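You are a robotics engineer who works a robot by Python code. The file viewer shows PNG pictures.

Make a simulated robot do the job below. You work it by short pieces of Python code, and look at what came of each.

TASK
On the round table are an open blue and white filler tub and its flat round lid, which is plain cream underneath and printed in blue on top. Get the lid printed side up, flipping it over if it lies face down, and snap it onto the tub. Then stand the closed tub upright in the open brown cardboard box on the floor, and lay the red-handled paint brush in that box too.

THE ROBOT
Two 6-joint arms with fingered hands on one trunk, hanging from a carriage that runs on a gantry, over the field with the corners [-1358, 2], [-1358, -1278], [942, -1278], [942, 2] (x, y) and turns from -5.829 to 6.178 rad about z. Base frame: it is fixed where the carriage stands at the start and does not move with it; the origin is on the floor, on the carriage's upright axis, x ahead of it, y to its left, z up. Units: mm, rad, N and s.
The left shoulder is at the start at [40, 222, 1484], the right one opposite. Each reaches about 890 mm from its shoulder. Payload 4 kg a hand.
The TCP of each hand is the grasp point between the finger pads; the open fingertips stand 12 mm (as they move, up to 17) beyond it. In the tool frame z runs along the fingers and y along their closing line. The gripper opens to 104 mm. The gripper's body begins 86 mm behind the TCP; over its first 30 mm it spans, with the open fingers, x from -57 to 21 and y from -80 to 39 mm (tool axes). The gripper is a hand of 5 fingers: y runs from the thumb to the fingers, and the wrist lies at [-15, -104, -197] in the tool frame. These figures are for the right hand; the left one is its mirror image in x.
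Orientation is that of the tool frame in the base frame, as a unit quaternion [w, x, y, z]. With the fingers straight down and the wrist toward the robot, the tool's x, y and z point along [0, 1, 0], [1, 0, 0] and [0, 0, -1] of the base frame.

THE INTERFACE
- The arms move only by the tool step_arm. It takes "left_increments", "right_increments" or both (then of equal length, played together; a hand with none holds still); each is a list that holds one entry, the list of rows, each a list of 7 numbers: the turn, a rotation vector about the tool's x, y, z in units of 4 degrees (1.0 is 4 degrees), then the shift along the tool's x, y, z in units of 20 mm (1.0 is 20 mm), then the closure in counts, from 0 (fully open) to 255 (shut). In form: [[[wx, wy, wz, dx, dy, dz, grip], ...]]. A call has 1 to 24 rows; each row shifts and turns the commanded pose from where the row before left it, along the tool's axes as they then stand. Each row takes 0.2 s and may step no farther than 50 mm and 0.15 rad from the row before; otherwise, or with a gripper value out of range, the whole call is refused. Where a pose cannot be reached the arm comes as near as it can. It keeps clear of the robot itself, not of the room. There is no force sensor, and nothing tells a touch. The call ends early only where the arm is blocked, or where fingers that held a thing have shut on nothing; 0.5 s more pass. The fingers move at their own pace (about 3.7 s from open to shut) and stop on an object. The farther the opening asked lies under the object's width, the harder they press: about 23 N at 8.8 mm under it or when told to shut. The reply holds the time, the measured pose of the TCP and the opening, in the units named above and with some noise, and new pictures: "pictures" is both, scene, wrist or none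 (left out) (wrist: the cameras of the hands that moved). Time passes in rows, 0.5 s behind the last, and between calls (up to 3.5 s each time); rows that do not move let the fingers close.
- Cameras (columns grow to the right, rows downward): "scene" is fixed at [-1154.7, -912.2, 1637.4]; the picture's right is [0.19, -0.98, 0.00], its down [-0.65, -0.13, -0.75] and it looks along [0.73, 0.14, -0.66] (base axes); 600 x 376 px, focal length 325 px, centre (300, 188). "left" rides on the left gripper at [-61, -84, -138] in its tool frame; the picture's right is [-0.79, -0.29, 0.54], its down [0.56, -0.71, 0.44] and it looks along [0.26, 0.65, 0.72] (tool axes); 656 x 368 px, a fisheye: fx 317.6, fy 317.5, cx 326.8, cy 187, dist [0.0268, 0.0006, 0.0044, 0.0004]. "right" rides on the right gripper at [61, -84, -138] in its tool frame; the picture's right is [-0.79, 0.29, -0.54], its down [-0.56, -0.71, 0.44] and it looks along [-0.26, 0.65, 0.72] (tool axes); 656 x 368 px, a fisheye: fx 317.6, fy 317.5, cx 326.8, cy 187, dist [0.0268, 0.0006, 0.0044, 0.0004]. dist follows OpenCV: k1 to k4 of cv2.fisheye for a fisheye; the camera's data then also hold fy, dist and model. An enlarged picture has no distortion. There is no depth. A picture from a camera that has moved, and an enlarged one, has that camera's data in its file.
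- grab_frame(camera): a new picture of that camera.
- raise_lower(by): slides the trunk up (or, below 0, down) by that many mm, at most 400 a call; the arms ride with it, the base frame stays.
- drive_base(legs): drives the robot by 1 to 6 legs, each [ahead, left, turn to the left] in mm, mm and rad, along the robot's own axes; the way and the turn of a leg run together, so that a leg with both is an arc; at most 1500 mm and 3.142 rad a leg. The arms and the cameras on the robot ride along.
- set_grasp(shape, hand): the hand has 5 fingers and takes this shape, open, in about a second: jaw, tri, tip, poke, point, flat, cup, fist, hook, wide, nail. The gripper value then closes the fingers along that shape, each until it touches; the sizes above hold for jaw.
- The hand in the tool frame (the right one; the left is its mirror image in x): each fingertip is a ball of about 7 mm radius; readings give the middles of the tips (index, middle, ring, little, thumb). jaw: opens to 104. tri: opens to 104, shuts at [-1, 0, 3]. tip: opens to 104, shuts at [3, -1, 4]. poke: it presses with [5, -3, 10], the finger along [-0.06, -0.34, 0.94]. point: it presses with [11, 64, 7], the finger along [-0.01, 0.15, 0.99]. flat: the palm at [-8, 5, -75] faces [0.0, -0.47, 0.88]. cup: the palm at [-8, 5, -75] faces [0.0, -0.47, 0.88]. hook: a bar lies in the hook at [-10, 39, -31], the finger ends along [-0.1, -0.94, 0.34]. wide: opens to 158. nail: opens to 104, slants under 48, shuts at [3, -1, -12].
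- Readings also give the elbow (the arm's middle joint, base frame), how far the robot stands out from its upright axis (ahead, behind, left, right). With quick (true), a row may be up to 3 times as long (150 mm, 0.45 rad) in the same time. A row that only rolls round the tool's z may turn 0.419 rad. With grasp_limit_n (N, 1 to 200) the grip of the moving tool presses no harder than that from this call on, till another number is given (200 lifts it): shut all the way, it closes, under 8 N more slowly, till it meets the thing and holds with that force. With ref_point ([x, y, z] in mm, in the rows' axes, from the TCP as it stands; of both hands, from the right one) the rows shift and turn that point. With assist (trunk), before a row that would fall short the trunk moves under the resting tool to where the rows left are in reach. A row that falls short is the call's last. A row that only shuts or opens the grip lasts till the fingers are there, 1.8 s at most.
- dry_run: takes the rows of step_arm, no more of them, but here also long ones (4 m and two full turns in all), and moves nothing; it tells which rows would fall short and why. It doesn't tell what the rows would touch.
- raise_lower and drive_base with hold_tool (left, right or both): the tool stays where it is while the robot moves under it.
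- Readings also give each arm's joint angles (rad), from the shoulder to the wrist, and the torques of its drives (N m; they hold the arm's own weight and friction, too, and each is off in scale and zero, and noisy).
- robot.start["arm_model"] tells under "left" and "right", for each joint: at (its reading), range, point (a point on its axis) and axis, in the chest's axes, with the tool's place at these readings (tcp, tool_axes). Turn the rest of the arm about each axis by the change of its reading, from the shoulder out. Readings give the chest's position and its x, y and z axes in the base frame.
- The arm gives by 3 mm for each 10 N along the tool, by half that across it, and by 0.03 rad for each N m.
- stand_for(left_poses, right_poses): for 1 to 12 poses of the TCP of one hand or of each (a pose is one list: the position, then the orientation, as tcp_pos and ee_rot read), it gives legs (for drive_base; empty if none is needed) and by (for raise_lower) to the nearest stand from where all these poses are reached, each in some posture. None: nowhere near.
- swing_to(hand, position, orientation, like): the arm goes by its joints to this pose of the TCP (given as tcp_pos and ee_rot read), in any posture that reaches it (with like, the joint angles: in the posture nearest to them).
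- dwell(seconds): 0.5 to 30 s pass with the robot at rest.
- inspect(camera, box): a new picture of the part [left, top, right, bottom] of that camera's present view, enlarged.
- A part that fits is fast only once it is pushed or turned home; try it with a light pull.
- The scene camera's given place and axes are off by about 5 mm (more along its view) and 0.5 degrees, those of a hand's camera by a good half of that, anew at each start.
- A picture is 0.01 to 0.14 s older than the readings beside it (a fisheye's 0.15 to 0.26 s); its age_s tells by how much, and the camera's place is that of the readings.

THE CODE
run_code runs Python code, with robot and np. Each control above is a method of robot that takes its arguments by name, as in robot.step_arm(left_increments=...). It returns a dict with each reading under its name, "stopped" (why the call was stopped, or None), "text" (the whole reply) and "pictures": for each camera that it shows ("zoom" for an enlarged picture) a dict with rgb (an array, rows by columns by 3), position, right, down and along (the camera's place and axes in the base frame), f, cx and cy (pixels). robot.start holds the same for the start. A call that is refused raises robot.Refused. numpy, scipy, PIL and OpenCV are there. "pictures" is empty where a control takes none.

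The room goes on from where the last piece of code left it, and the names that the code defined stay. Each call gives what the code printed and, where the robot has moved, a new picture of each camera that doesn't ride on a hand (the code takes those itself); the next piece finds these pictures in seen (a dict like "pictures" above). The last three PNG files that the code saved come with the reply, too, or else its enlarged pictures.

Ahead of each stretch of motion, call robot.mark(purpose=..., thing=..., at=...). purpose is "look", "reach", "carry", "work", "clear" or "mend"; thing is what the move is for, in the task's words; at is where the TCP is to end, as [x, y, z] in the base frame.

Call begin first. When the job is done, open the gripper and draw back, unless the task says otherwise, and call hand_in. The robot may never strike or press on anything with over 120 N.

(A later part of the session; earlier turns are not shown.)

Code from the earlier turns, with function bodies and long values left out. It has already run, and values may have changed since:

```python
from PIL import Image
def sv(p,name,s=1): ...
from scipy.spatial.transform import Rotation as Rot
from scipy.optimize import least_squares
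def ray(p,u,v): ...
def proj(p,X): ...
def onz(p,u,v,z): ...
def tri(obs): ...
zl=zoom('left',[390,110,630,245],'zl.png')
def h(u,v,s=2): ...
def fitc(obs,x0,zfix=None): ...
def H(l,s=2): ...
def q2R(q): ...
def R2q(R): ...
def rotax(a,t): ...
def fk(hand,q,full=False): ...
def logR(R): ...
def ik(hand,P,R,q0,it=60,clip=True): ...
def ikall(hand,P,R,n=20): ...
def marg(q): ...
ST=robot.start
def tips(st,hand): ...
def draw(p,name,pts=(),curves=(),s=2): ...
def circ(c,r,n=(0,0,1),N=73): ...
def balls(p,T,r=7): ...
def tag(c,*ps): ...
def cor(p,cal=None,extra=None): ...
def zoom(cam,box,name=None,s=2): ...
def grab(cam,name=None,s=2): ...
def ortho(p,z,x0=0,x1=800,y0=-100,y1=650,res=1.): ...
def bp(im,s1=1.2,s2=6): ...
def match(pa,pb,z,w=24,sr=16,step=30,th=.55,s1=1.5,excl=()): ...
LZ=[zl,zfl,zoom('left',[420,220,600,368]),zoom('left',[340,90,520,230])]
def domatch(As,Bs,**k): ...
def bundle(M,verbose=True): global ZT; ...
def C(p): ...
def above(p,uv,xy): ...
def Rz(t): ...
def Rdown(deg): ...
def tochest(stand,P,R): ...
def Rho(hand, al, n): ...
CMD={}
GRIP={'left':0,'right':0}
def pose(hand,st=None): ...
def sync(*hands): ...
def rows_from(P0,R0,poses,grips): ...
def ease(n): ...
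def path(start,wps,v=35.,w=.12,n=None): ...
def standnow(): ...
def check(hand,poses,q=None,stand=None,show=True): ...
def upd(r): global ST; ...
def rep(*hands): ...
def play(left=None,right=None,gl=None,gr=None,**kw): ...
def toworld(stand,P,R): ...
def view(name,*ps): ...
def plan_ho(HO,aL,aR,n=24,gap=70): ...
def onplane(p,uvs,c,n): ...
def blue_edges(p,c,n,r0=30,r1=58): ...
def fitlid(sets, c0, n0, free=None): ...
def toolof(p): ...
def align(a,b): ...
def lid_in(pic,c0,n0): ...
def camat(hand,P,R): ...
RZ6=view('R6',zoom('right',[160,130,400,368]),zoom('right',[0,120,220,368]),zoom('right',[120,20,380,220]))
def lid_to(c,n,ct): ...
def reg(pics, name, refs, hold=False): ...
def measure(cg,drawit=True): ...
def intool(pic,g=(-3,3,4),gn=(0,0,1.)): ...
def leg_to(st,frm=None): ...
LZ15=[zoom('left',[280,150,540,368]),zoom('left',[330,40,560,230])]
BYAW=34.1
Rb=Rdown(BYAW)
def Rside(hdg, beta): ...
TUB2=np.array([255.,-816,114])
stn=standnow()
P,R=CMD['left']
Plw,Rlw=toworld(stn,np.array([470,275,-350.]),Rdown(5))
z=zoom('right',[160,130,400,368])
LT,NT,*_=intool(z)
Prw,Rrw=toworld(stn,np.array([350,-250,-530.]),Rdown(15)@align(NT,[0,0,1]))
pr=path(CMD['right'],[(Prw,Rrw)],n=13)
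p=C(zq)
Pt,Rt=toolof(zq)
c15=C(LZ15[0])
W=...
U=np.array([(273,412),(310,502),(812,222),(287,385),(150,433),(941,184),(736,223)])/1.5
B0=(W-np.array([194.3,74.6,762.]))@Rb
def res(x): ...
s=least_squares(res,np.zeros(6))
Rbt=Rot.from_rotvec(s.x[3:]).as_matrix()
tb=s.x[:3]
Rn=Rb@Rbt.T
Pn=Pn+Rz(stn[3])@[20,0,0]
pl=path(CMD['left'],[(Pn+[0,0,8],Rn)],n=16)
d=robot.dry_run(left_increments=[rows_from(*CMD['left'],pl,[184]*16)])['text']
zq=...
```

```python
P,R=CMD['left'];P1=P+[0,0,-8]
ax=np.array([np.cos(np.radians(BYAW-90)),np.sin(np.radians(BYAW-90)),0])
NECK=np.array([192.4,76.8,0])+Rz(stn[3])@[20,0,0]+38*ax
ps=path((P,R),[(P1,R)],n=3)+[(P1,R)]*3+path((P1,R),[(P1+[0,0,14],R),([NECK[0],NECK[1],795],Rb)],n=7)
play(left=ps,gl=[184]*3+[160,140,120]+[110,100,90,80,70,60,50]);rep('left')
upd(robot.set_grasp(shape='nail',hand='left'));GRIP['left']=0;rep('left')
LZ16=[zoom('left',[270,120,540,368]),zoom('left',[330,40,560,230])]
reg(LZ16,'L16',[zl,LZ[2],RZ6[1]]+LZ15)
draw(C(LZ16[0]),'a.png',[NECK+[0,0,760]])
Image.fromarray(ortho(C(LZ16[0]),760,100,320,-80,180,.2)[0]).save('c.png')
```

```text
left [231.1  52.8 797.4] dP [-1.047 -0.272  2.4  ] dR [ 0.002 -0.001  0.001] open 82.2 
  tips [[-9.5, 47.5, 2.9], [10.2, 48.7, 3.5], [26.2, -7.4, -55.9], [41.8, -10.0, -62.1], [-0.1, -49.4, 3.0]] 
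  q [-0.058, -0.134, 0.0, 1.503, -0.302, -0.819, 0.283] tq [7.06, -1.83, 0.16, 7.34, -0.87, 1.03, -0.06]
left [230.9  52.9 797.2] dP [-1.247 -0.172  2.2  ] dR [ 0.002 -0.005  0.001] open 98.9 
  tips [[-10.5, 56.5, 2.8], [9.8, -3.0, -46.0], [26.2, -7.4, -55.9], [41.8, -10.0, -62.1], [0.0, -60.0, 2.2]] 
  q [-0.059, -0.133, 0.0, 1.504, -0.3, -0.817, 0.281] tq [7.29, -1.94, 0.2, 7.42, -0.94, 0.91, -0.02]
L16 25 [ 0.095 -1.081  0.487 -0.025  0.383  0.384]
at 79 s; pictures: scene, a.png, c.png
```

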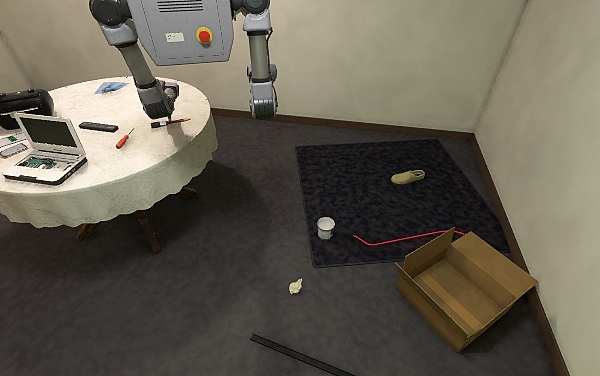

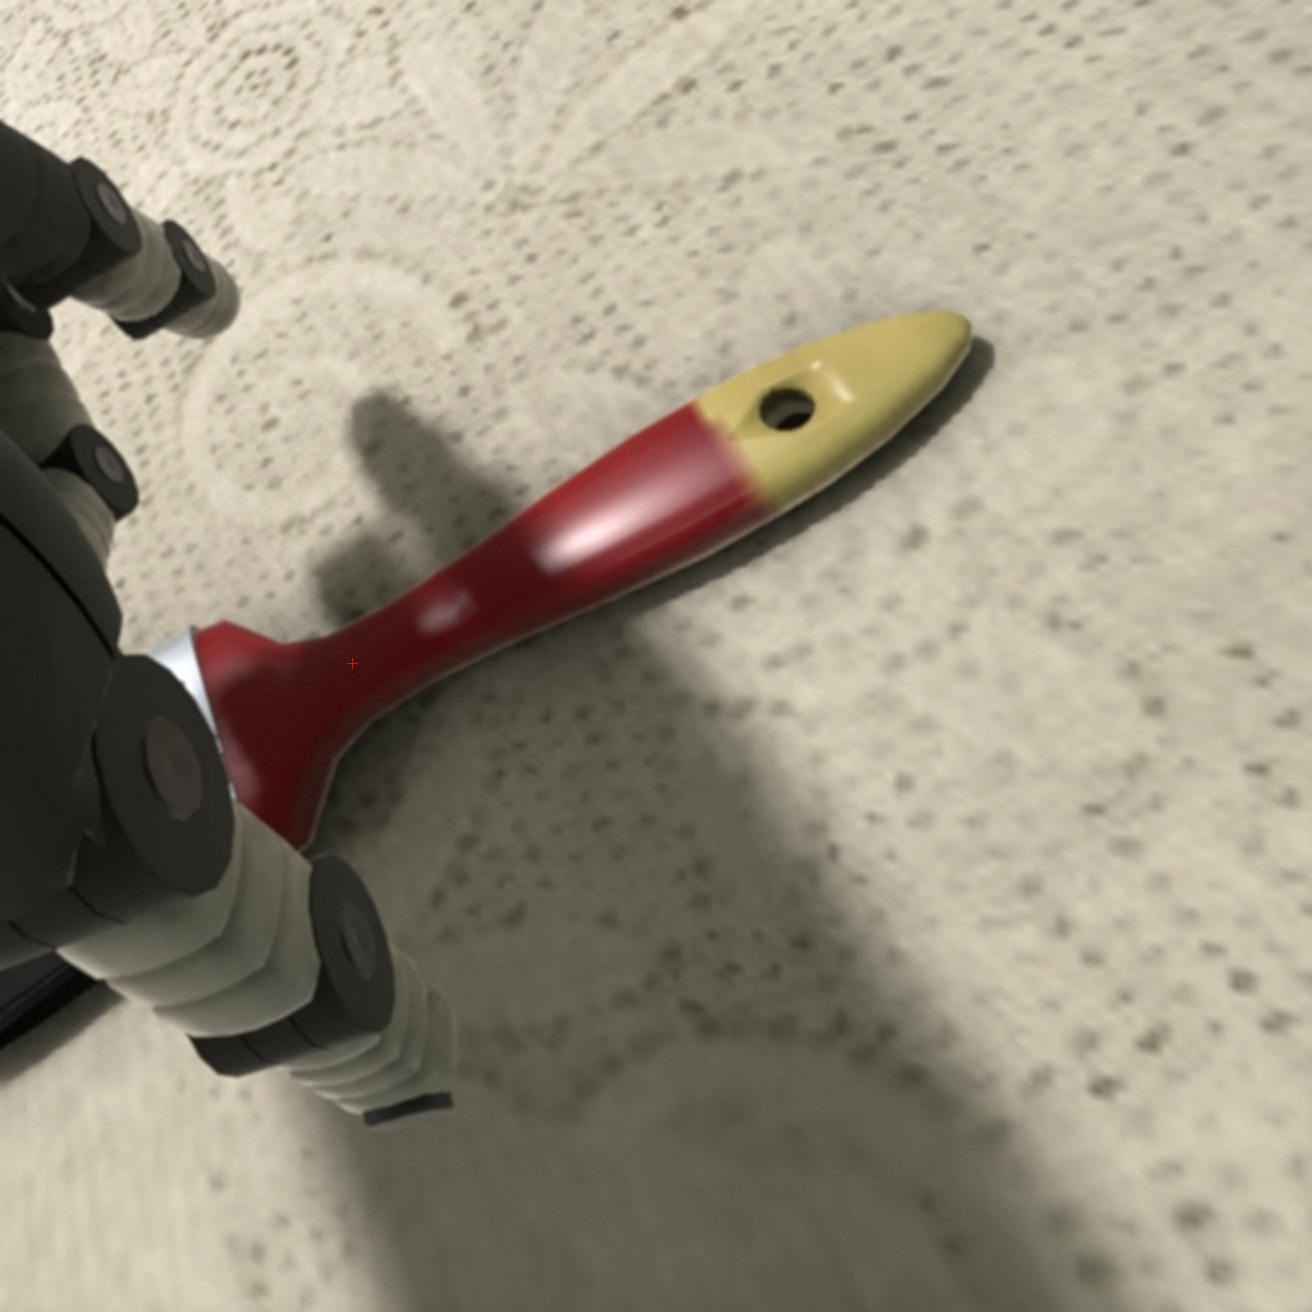

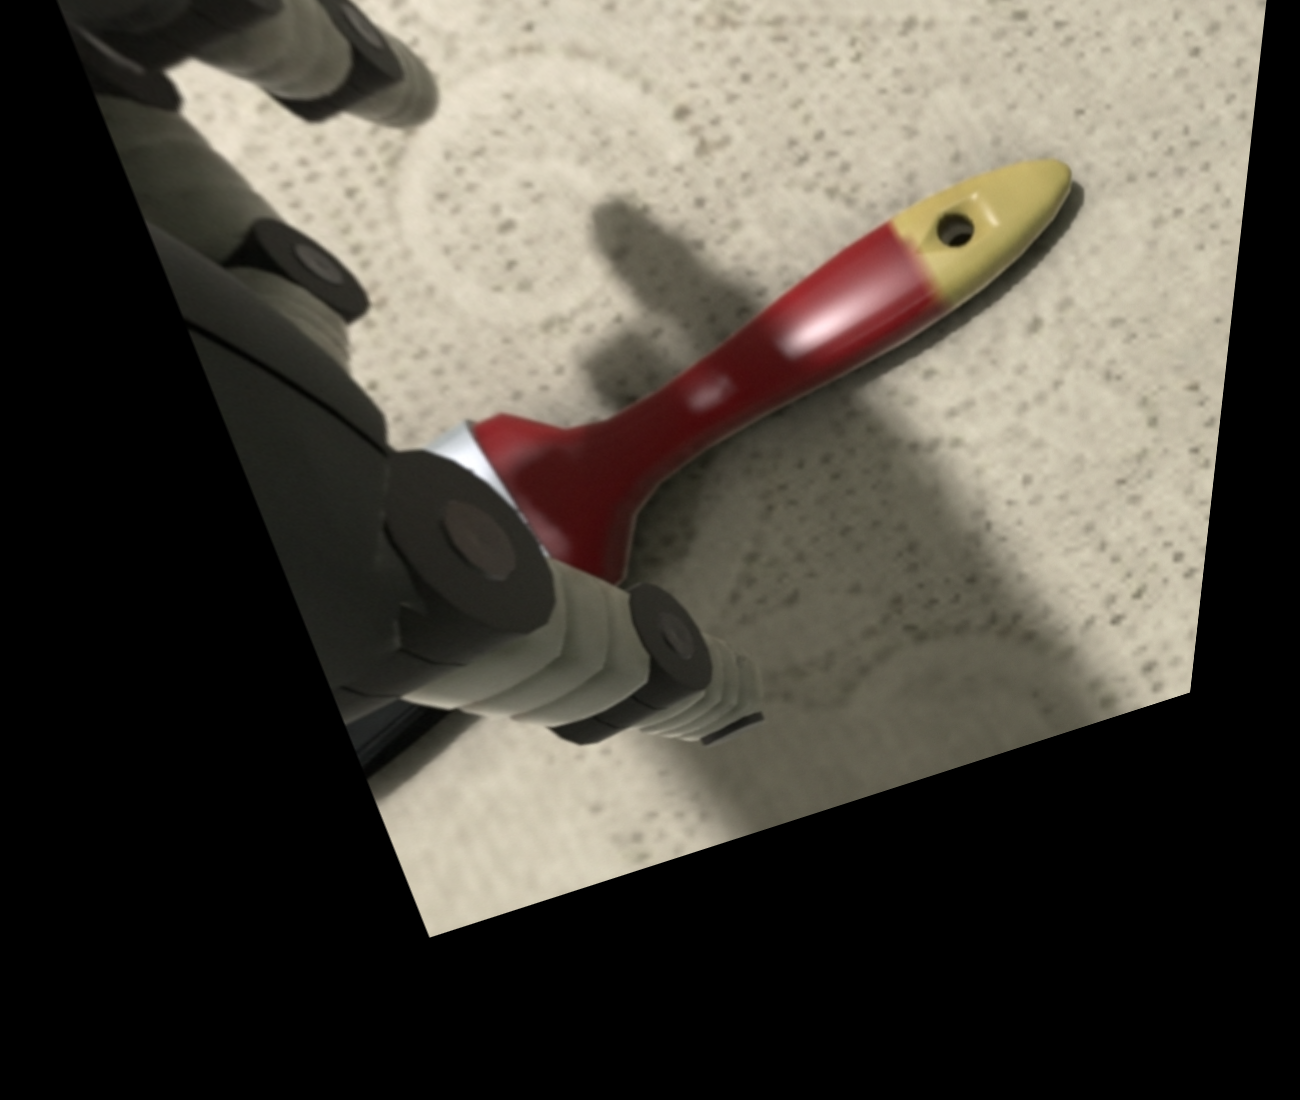

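```python
NECK=np.array([231.6,52.6,0]);sync('left')
robot.mark(purpose='mend',thing='red-handled paint brush',at=[230,55,750])
Pn=NECK+[0,0,772]-Rb@np.array([-3,-1,0])
play(left=path(CMD['left'],[(Pn,Rb)],n=14),gl=[int(v) for v in np.linspace(16,188,14)]);rep('left');print(tips(ST,'left'))
zoom('left',[270,150,450,330],'a.png',1.5);zoom('scene',[145,100,205,140],'b.png');
```

```text
left [231.1  57.3 771.5] dP [ 0.354  1.655 -0.5  ] dR [-0.002  0.005  0.003] open 27.7 
  tips [[-7.8, 19.3, -12.3], [10.7, -3.3, -47.3], [26.2, -7.4, -55.9], [41.8, -10.0, -62.1], [-0.7, -21.4, -13.4]] 
  q [-0.04, -0.119, 0.0, 1.393, -0.325, -0.728, 0.325] tq [7.35, -2.29, 0.23, 7.23, -0.94, 0.9, -0.01]
[[251.486  61.541 783.789]
 [222.465  64.077 818.852]
 [210.422  74.598 827.529]
 [199.564  86.053 833.809]
 [213.761  44.696 784.861]]
at 83 s; pictures: scene, a.png, b.png
```

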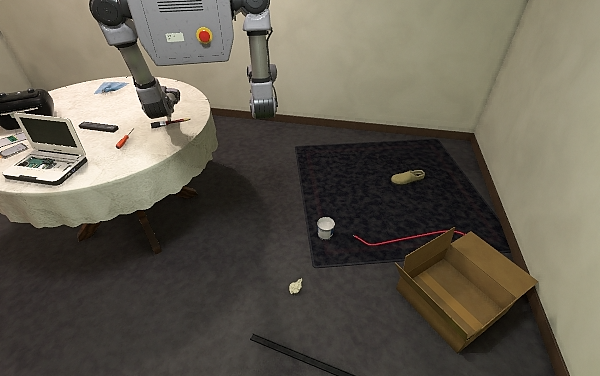

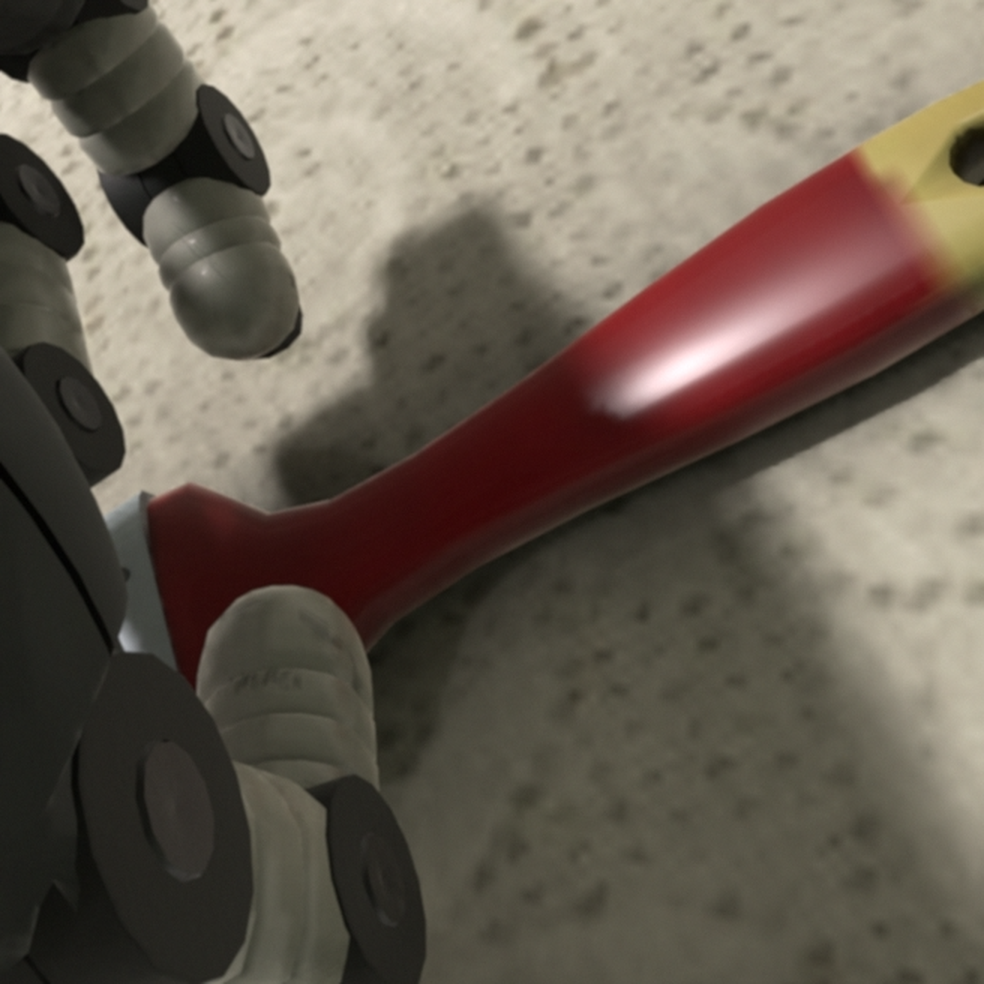

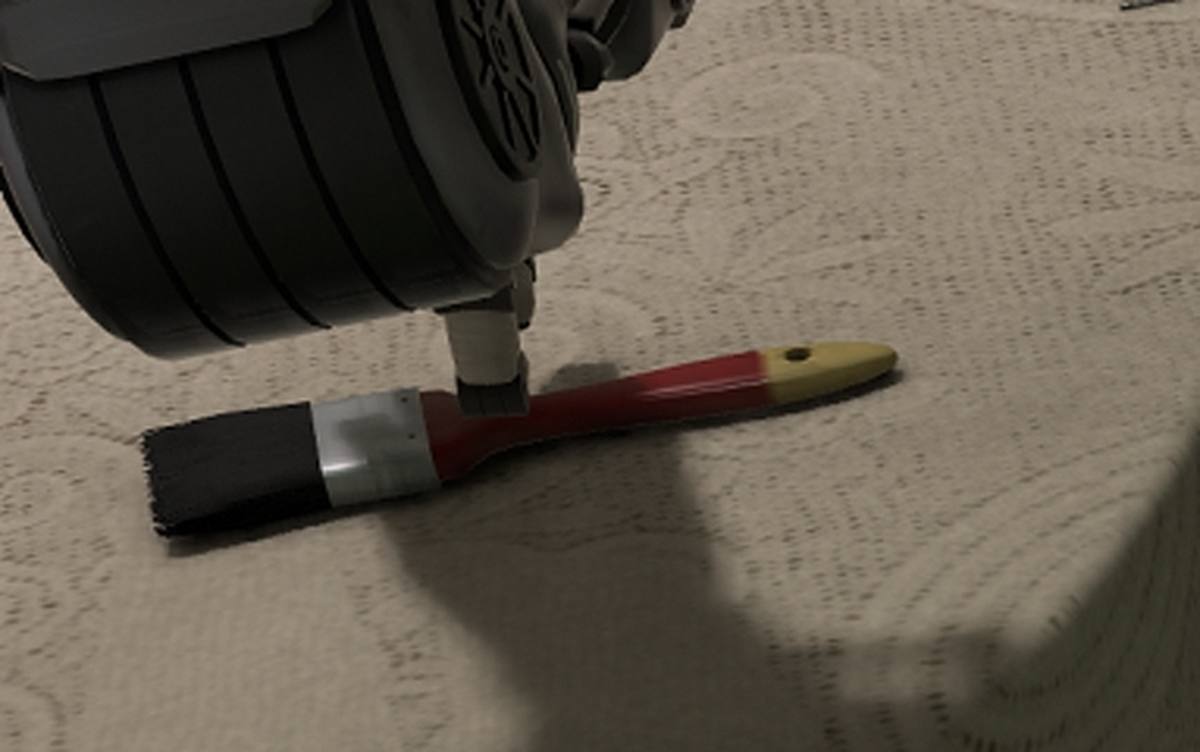

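```python
Rk=Rdown(BYAW+12)@rotax([1,0,0],np.radians(-1));sync('left')
Pk=NECK+2*ax+[0,0,756.3]-Rk@np.array([-4.2,-1.0,-12.85])
play(left=path(CMD['left'],[(Pk+[0,0,10],Rk),(Pk,Rk)],n=6));rep('left');print(tips(ST,'left'))
zoom('left',[270,150,450,330],'a.png',1.5);zoom('scene',[145,100,205,140],'b.png');
```

```text
left [232.2  54.4 744.5] dP [ 1.656 -0.338  1.031] dR [-0.001 -0.003 -0.002] open 28.4 
  tips [[-8.2, 19.1, -12.0], [10.7, -3.3, -47.3], [26.2, -7.4, -55.9], [41.8, -10.0, -62.1], [0.3, -22.8, -13.2]] 
  q [-0.012, -0.145, 0.0, 1.204, -0.634, -0.642, 0.77] tq [5.82, -2.36, 0.19, 5.45, -0.51, 0.52, -0.08]
[[251.152  62.376 756.88 ]
 [221.472  58.898 791.695]
 [207.316  66.571 800.166]
 [194.163  75.422 806.265]
 [216.006  38.006 757.273]]
at 84 s; pictures: scene, a.png, b.png
```

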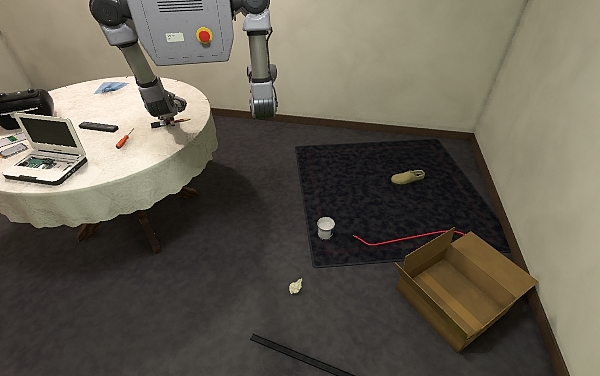

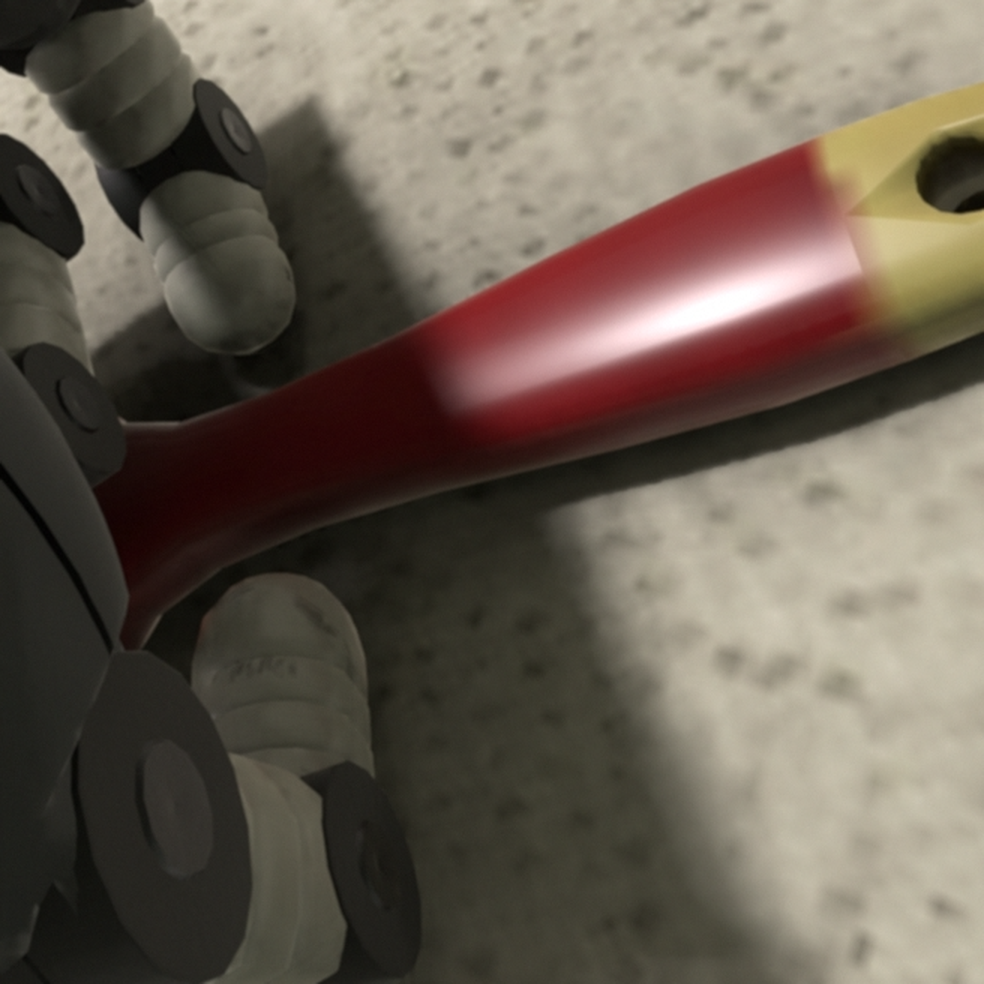

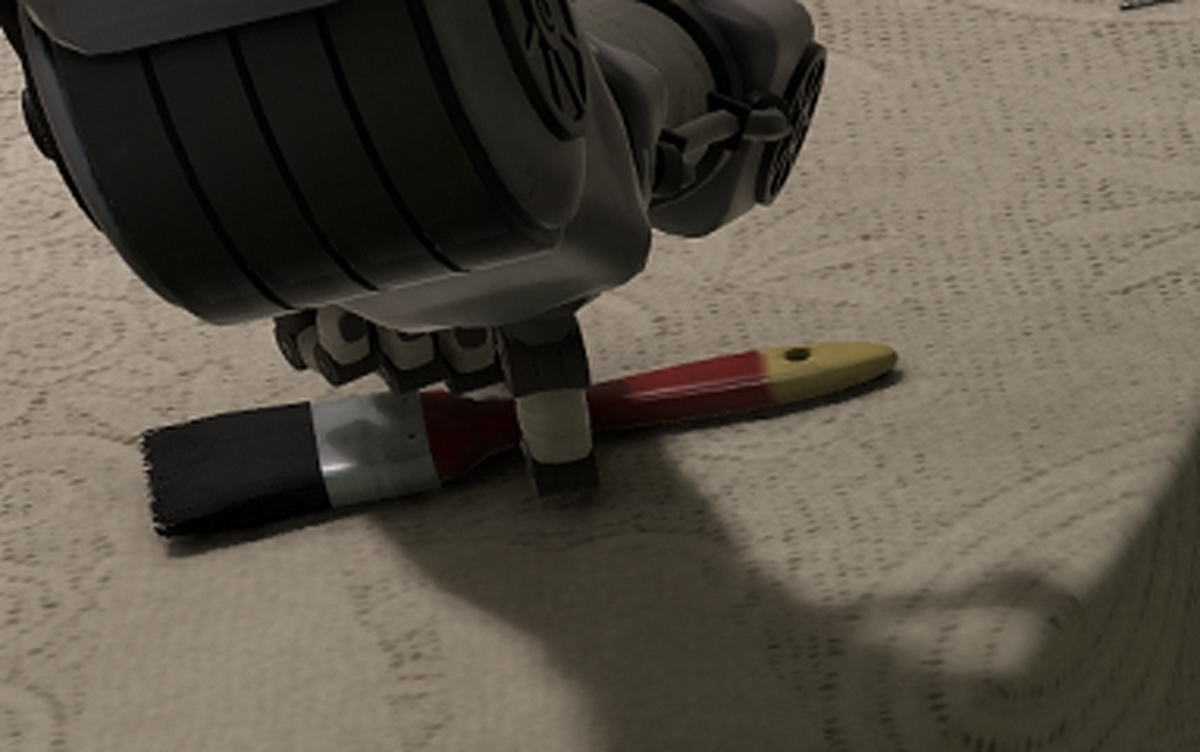

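```python
play(left=[CMD['left']]*2,gl=255,grasp_limit_n=8);rep('left')
zq0=zoom('left',[250,110,520,368],'a.png',1.5)
P,R=CMD['left']
play(left=[(P+[0,0,d],R) for d in (5,12,20,28,34)]);rep('left')
zq1=zoom('left',[250,110,520,368],'b.png',1.5);zoom('scene',[145,100,205,140],'c.png');
```

```text
left [232.4  54.1 744.3] dP [ 1.856 -0.638  0.831] dR [-0.002 -0.001 -0.002] open 10.9 
  tips [[-6.7, 9.1, -12.4], [9.4, -4.1, -55.6], [26.5, -6.5, -61.8], [41.8, -9.6, -66.5], [-0.3, -15.3, -13.9]] 
  q [-0.012, -0.145, 0.0, 1.204, -0.634, -0.641, 0.771] tq [6.27, -2.59, 0.28, 5.39, -0.71, 0.44, -0.06]
left [230.8  53.8 777.5] dP [ 0.256 -0.938  0.031] dR [ 0.     0.    -0.002] open 9.7 
  tips [[-6.7, 9.1, -12.4], [9.4, -3.0, -58.0], [27.3, -4.3, -66.4], [43.5, -8.3, -70.0], [0.1, -14.8, -12.7]] 
  q [-0.047, -0.168, 0.0, 1.367, -0.569, -0.749, 0.656] tq [7.93, -3.13, 0.17, 7.08, -1.16, 0.92, 0.02]
at 88 s; pictures: scene, a.png, b.png, c.png
```

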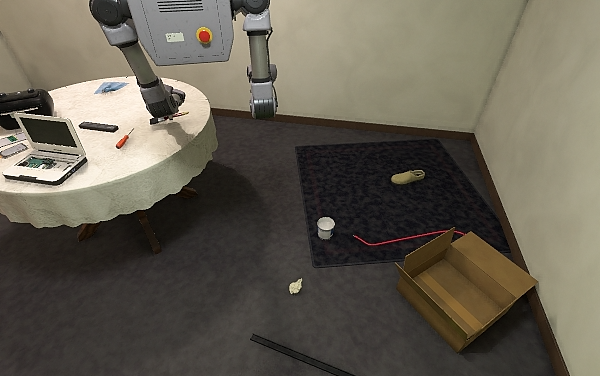

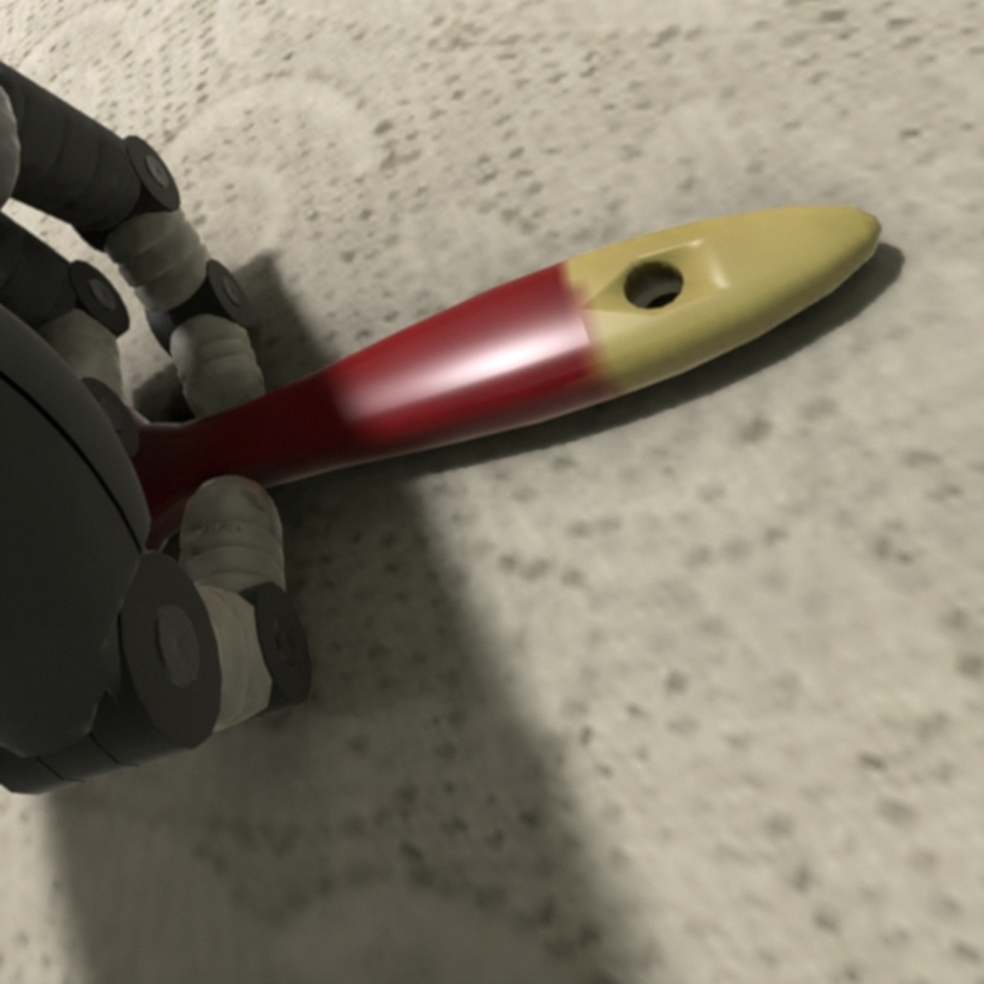

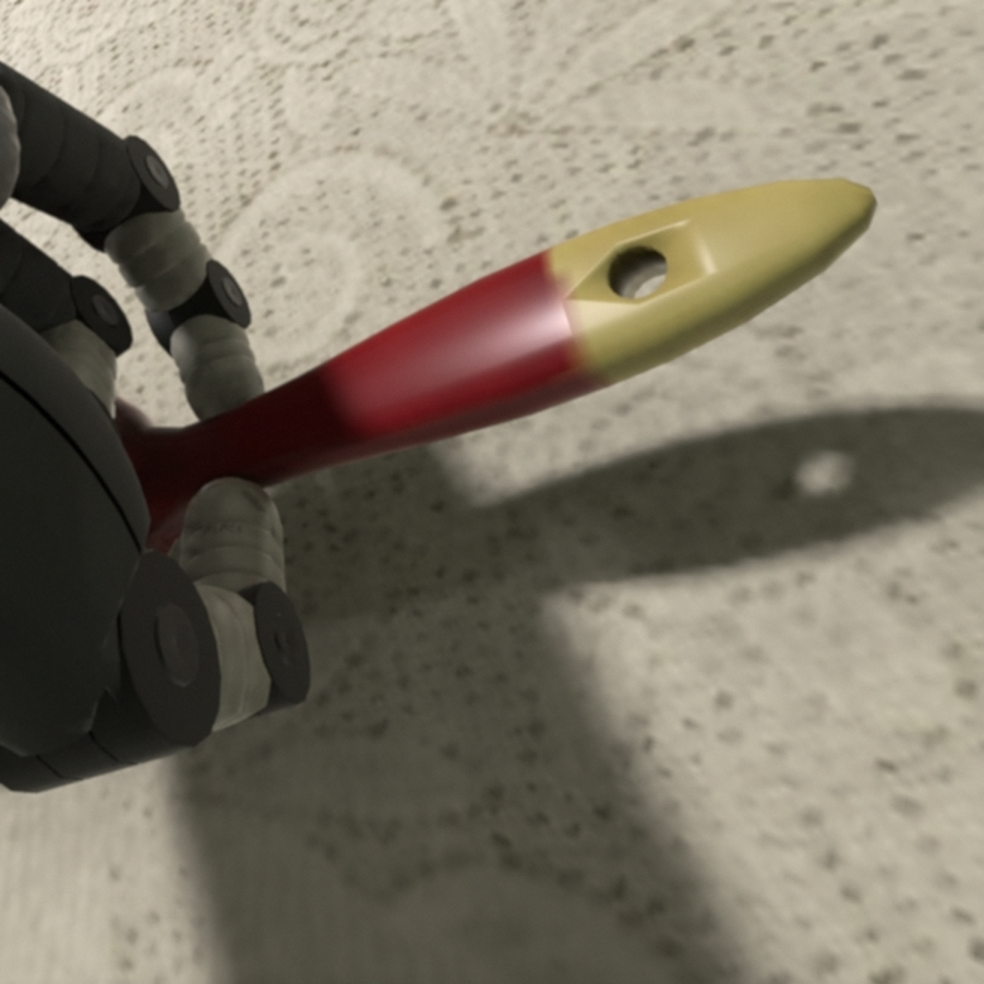

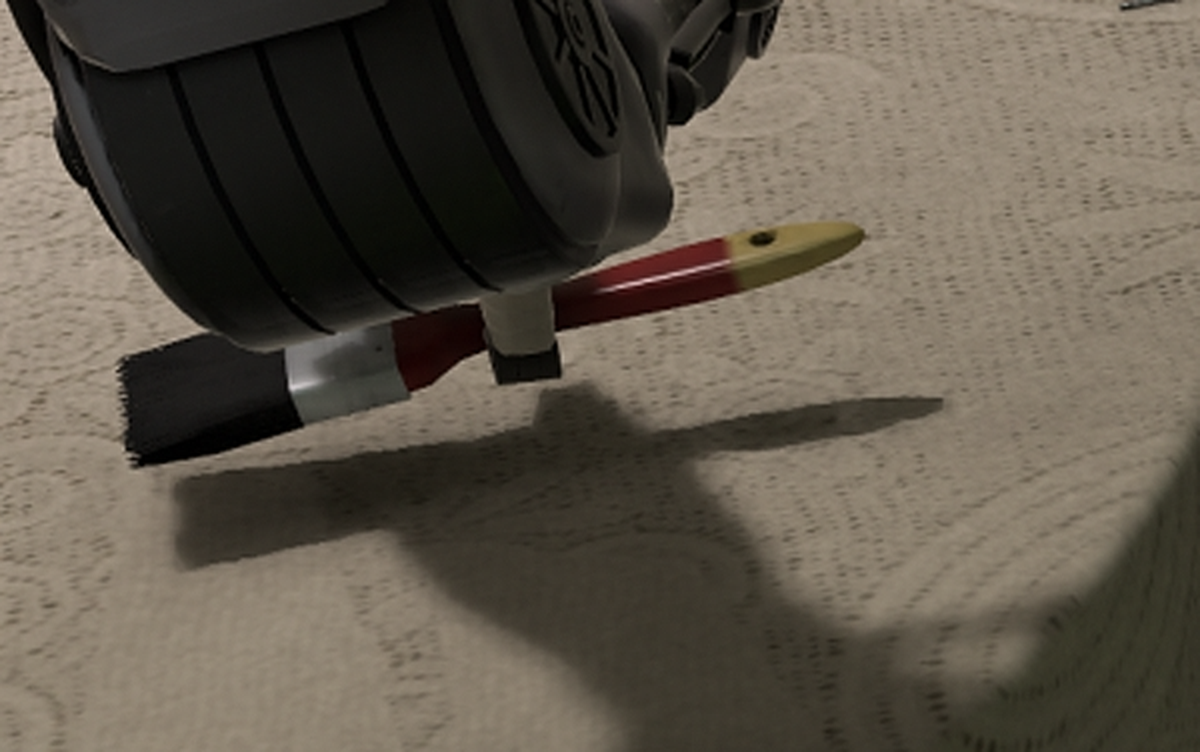

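```python
P,R=CMD['left']
Plw,Rlw=toworld(stn,np.array([470,275,-360.]),Rdown(12))
pl=path((P,R),[(Plw,Rlw)],n=16);check('left',pl)
robot.mark(purpose='carry',thing='red-handled paint brush',at=Plw.tolist())
def yel(p):
    im=p['rgb'].astype(float);m=(im[...,1]-im[...,2]>.3*im[...,1])&(im[...,1]>.75*im[...,0])&(im[...,1]>70);v,u=np.nonzero(m);return len(u),u.mean().round(1),v.mean().round(1)
print(yel(zq0),yel(zq1))
play(left=pl[:6],grasp_limit_n=12);zq2=zoom('left',[250,110,520,368],'a.png',1.5);print(yel(zq2));rep('left')
if abs(yel(zq2)[2]-yel(zq1)[2])<12:
    play(left=pl[6:]);zq3=zoom('left',[250,110,520,368],'b.png',1.5);print(yel(zq3));rep('left')
```

```text
left rows 16 err 0 margin 0.23 max dq 0.07 end [ 0.123 -0.082  0.     2.125 -0.197 -1.605  0.12 ]
(13199, np.float64(480.1), np.float64(187.5)) (13831, np.float64(474.2), np.float64(175.9))
(14469, np.float64(479.7), np.float64(201.7))
left [230.4  65.  863.1] dP [ 1.287 -2.369 -1.068] dR [-0.001  0.001  0.001] open 8.1 
  tips [[-6.7, 9.1, -12.4], [9.4, -3.0, -58.0], [26.6, -4.5, -66.2], [43.0, -6.7, -70.4], [1.0, -13.9, -14.2]] 
  q [-0.061, -0.171, 0.0, 1.702, -0.4, -1.016, 0.375] tq [8.05, -2.62, 0.2, 7.44, -1.12, 0.9, 0.02]
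at 90 s; pictures: scene, a.png
```

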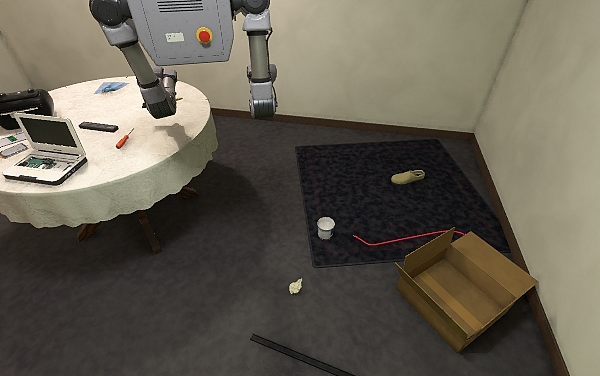

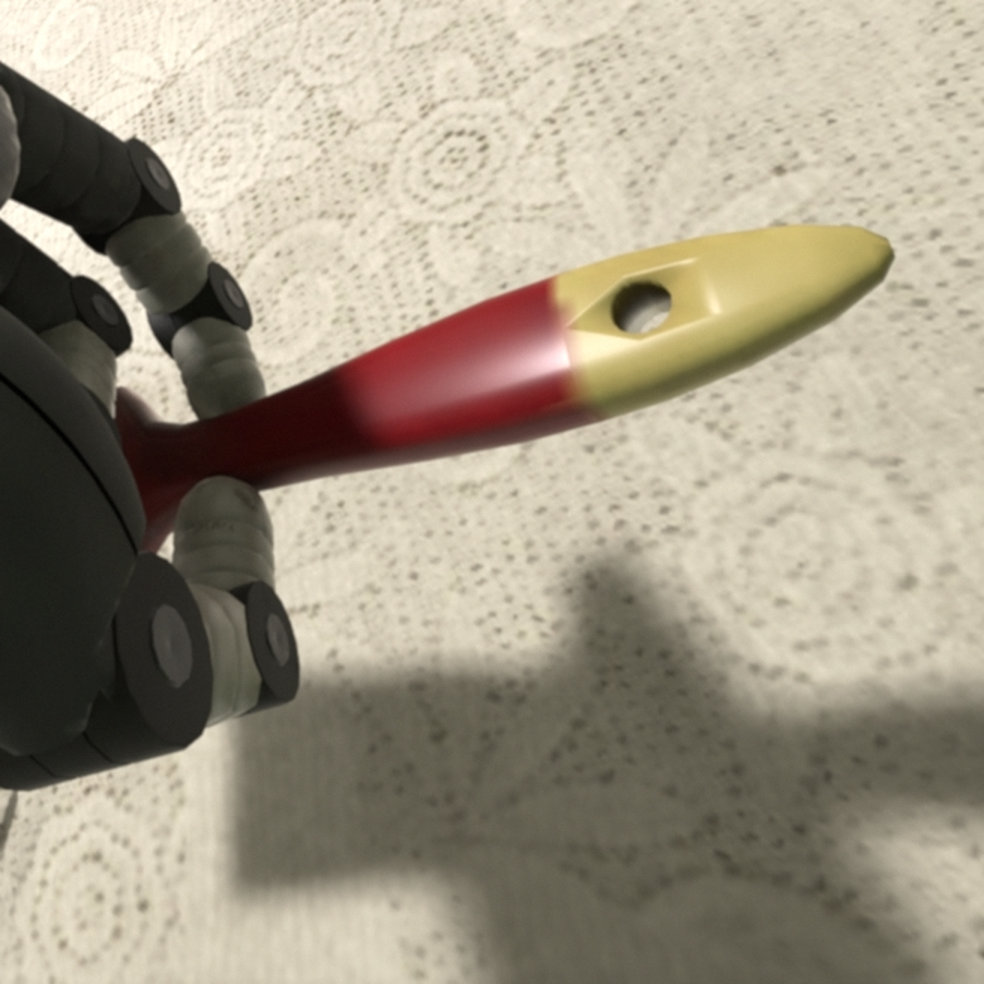

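```python
play(left=path(CMD['left'],[(Plw,Rlw)],n=11));zq3=zoom('left',[250,110,520,368],'b.png',1.5);print(yel(zq3));rep('left')
zoom('scene',[135,52,195,92],'c.png');
```

```text
(14369, np.float64(476.5), np.float64(183.0))
left [ 226.9   88.9 1033.5] dP [ 0.604 -3.329 -1.3  ] dR [ 0.004  0.003 -0.001] open 8.1 
  tips [[-6.7, 9.1, -12.4], [10.3, -2.2, -58.3], [26.6, -4.5, -66.2], [43.0, -6.7, -70.4], [-0.1, -14.7, -12.8]] 
  q [0.124, -0.093, 0.0, 2.122, -0.208, -1.606, 0.113] tq [10.09, -1.51, 0.07, 6.25, -0.79, 1.0, 0.01]
at 92 s; pictures: scene, b.png, c.png
```

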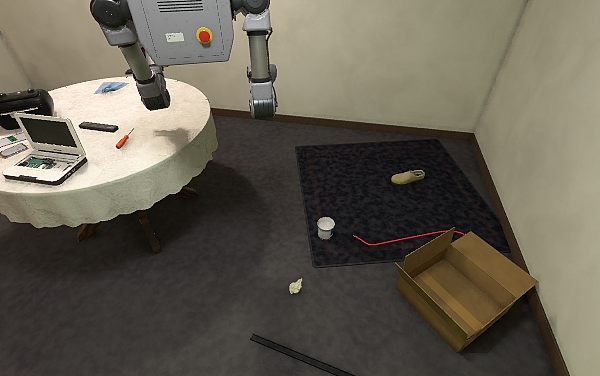

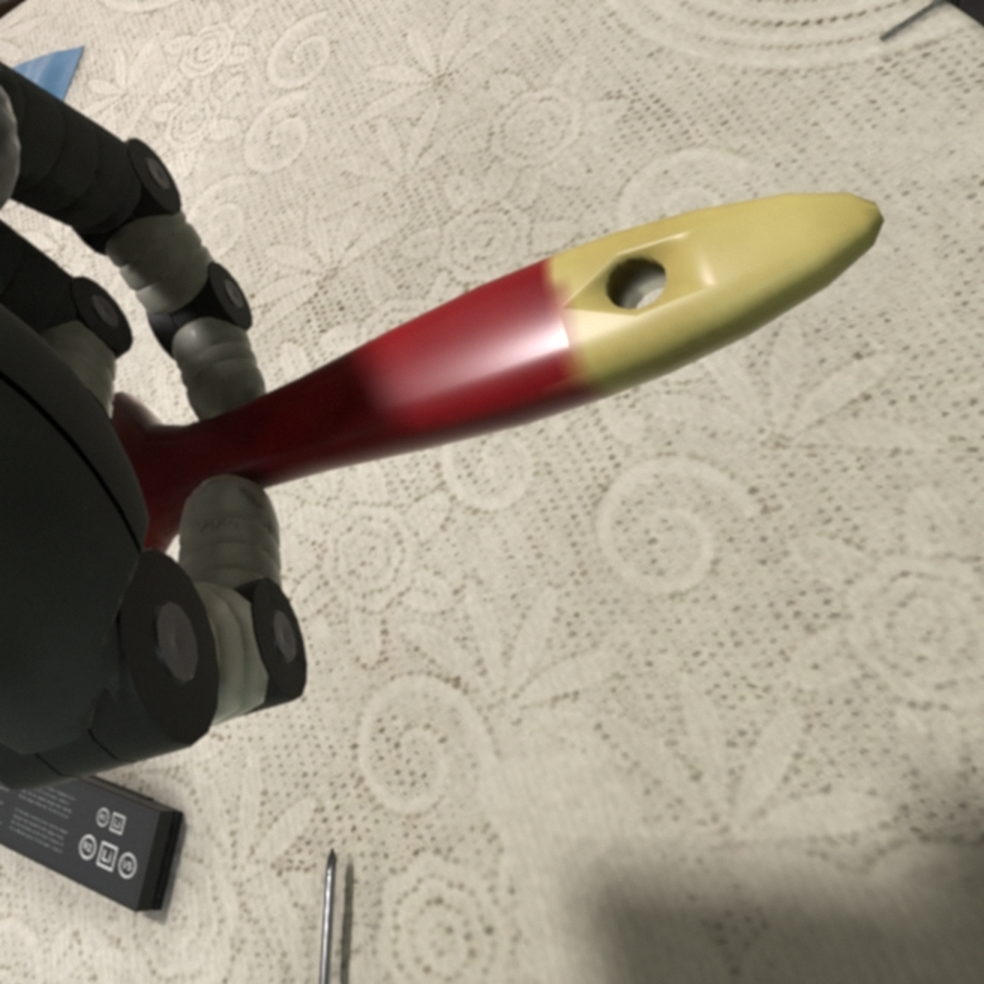

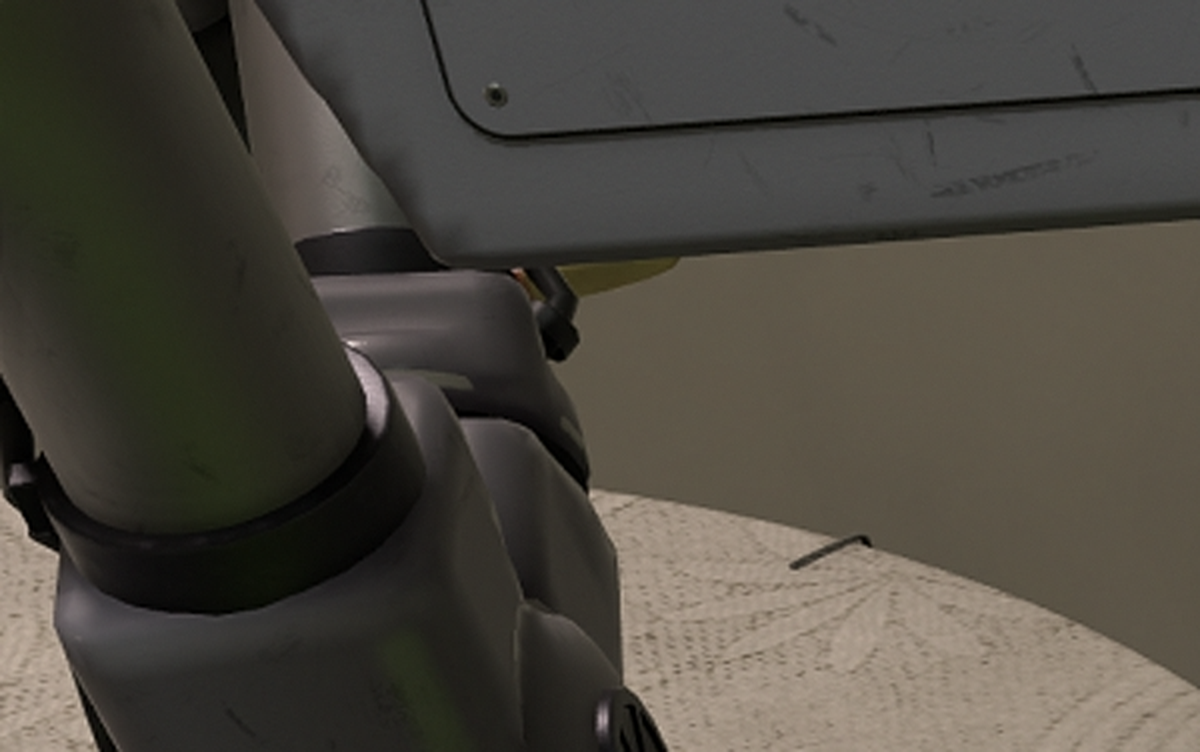

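```python
h4=-1.35;xy=TUB2-Rz(h4)@[350,-250,0];st4=[xy[0],xy[1],755,h4];print(st4,leg_to(st4))
robot.mark(purpose='mend',thing='lid',at=TUB2.tolist())
r=upd(robot.drive_base(legs=[leg_to(st4)]));sync();print(standnow(),ST['left_elbow'],ST['right_elbow'],ST['stands out']);rep()
zq4=zoom('left',[250,110,520,368]);print(yel(zq4))
L17=grab('left','a.png');R17=grab('right','b.png')
```

```text
[np.float64(422.2784989741003), np.float64(-419.7451529874089), 755, -1.35] [569.6938084477421, 196.0636101121064, -1.7472757873098732]
[430.2, -424.5, 1393.7, np.float64(-1.3465085484281292)] [640.8, -488.3, 1057.2] [206.7, -421.5, 1058.5] [523.0, 110.0, 339.0, 321.0]
left [ 799.9 -821.7 1034.5] dP [0. 0. 0.] dR [0. 0. 0.] open 8.1 
  tips [[-6.7, 9.1, -12.4], [10.3, -2.2, -58.3], [26.6, -4.5, -66.2], [43.0, -6.7, -70.4], [-0.1, -14.7, -12.8]] 
  q [0.119, -0.091, 0.0, 2.126, -0.202, -1.599, 0.119] tq [9.67, -0.8, 0.15, 6.61, -0.73, 0.95, -0.03]
right [ 264.6 -820.5  862.6] dP [0. 0. 0.] dR [0. 0. 0.] open 104.0 
  tips [[12.3, 63.9, -1.0], [-10.2, 64.9, 0.7], [-30.7, 59.4, 0.9], [-54.5, 55.0, -18.6], [-0.1, -61.1, 1.1]] 
  q [-0.365, -0.021, 0.0, 2.066, 0.113, -1.101, -0.309] tq [3.01, -1.07, -0.61, 7.36, -0.67, 0.6, -0.15]
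(14126, np.float64(452.0), np.float64(190.9))
at 98 s; pictures: scene, a.png, b.png
```

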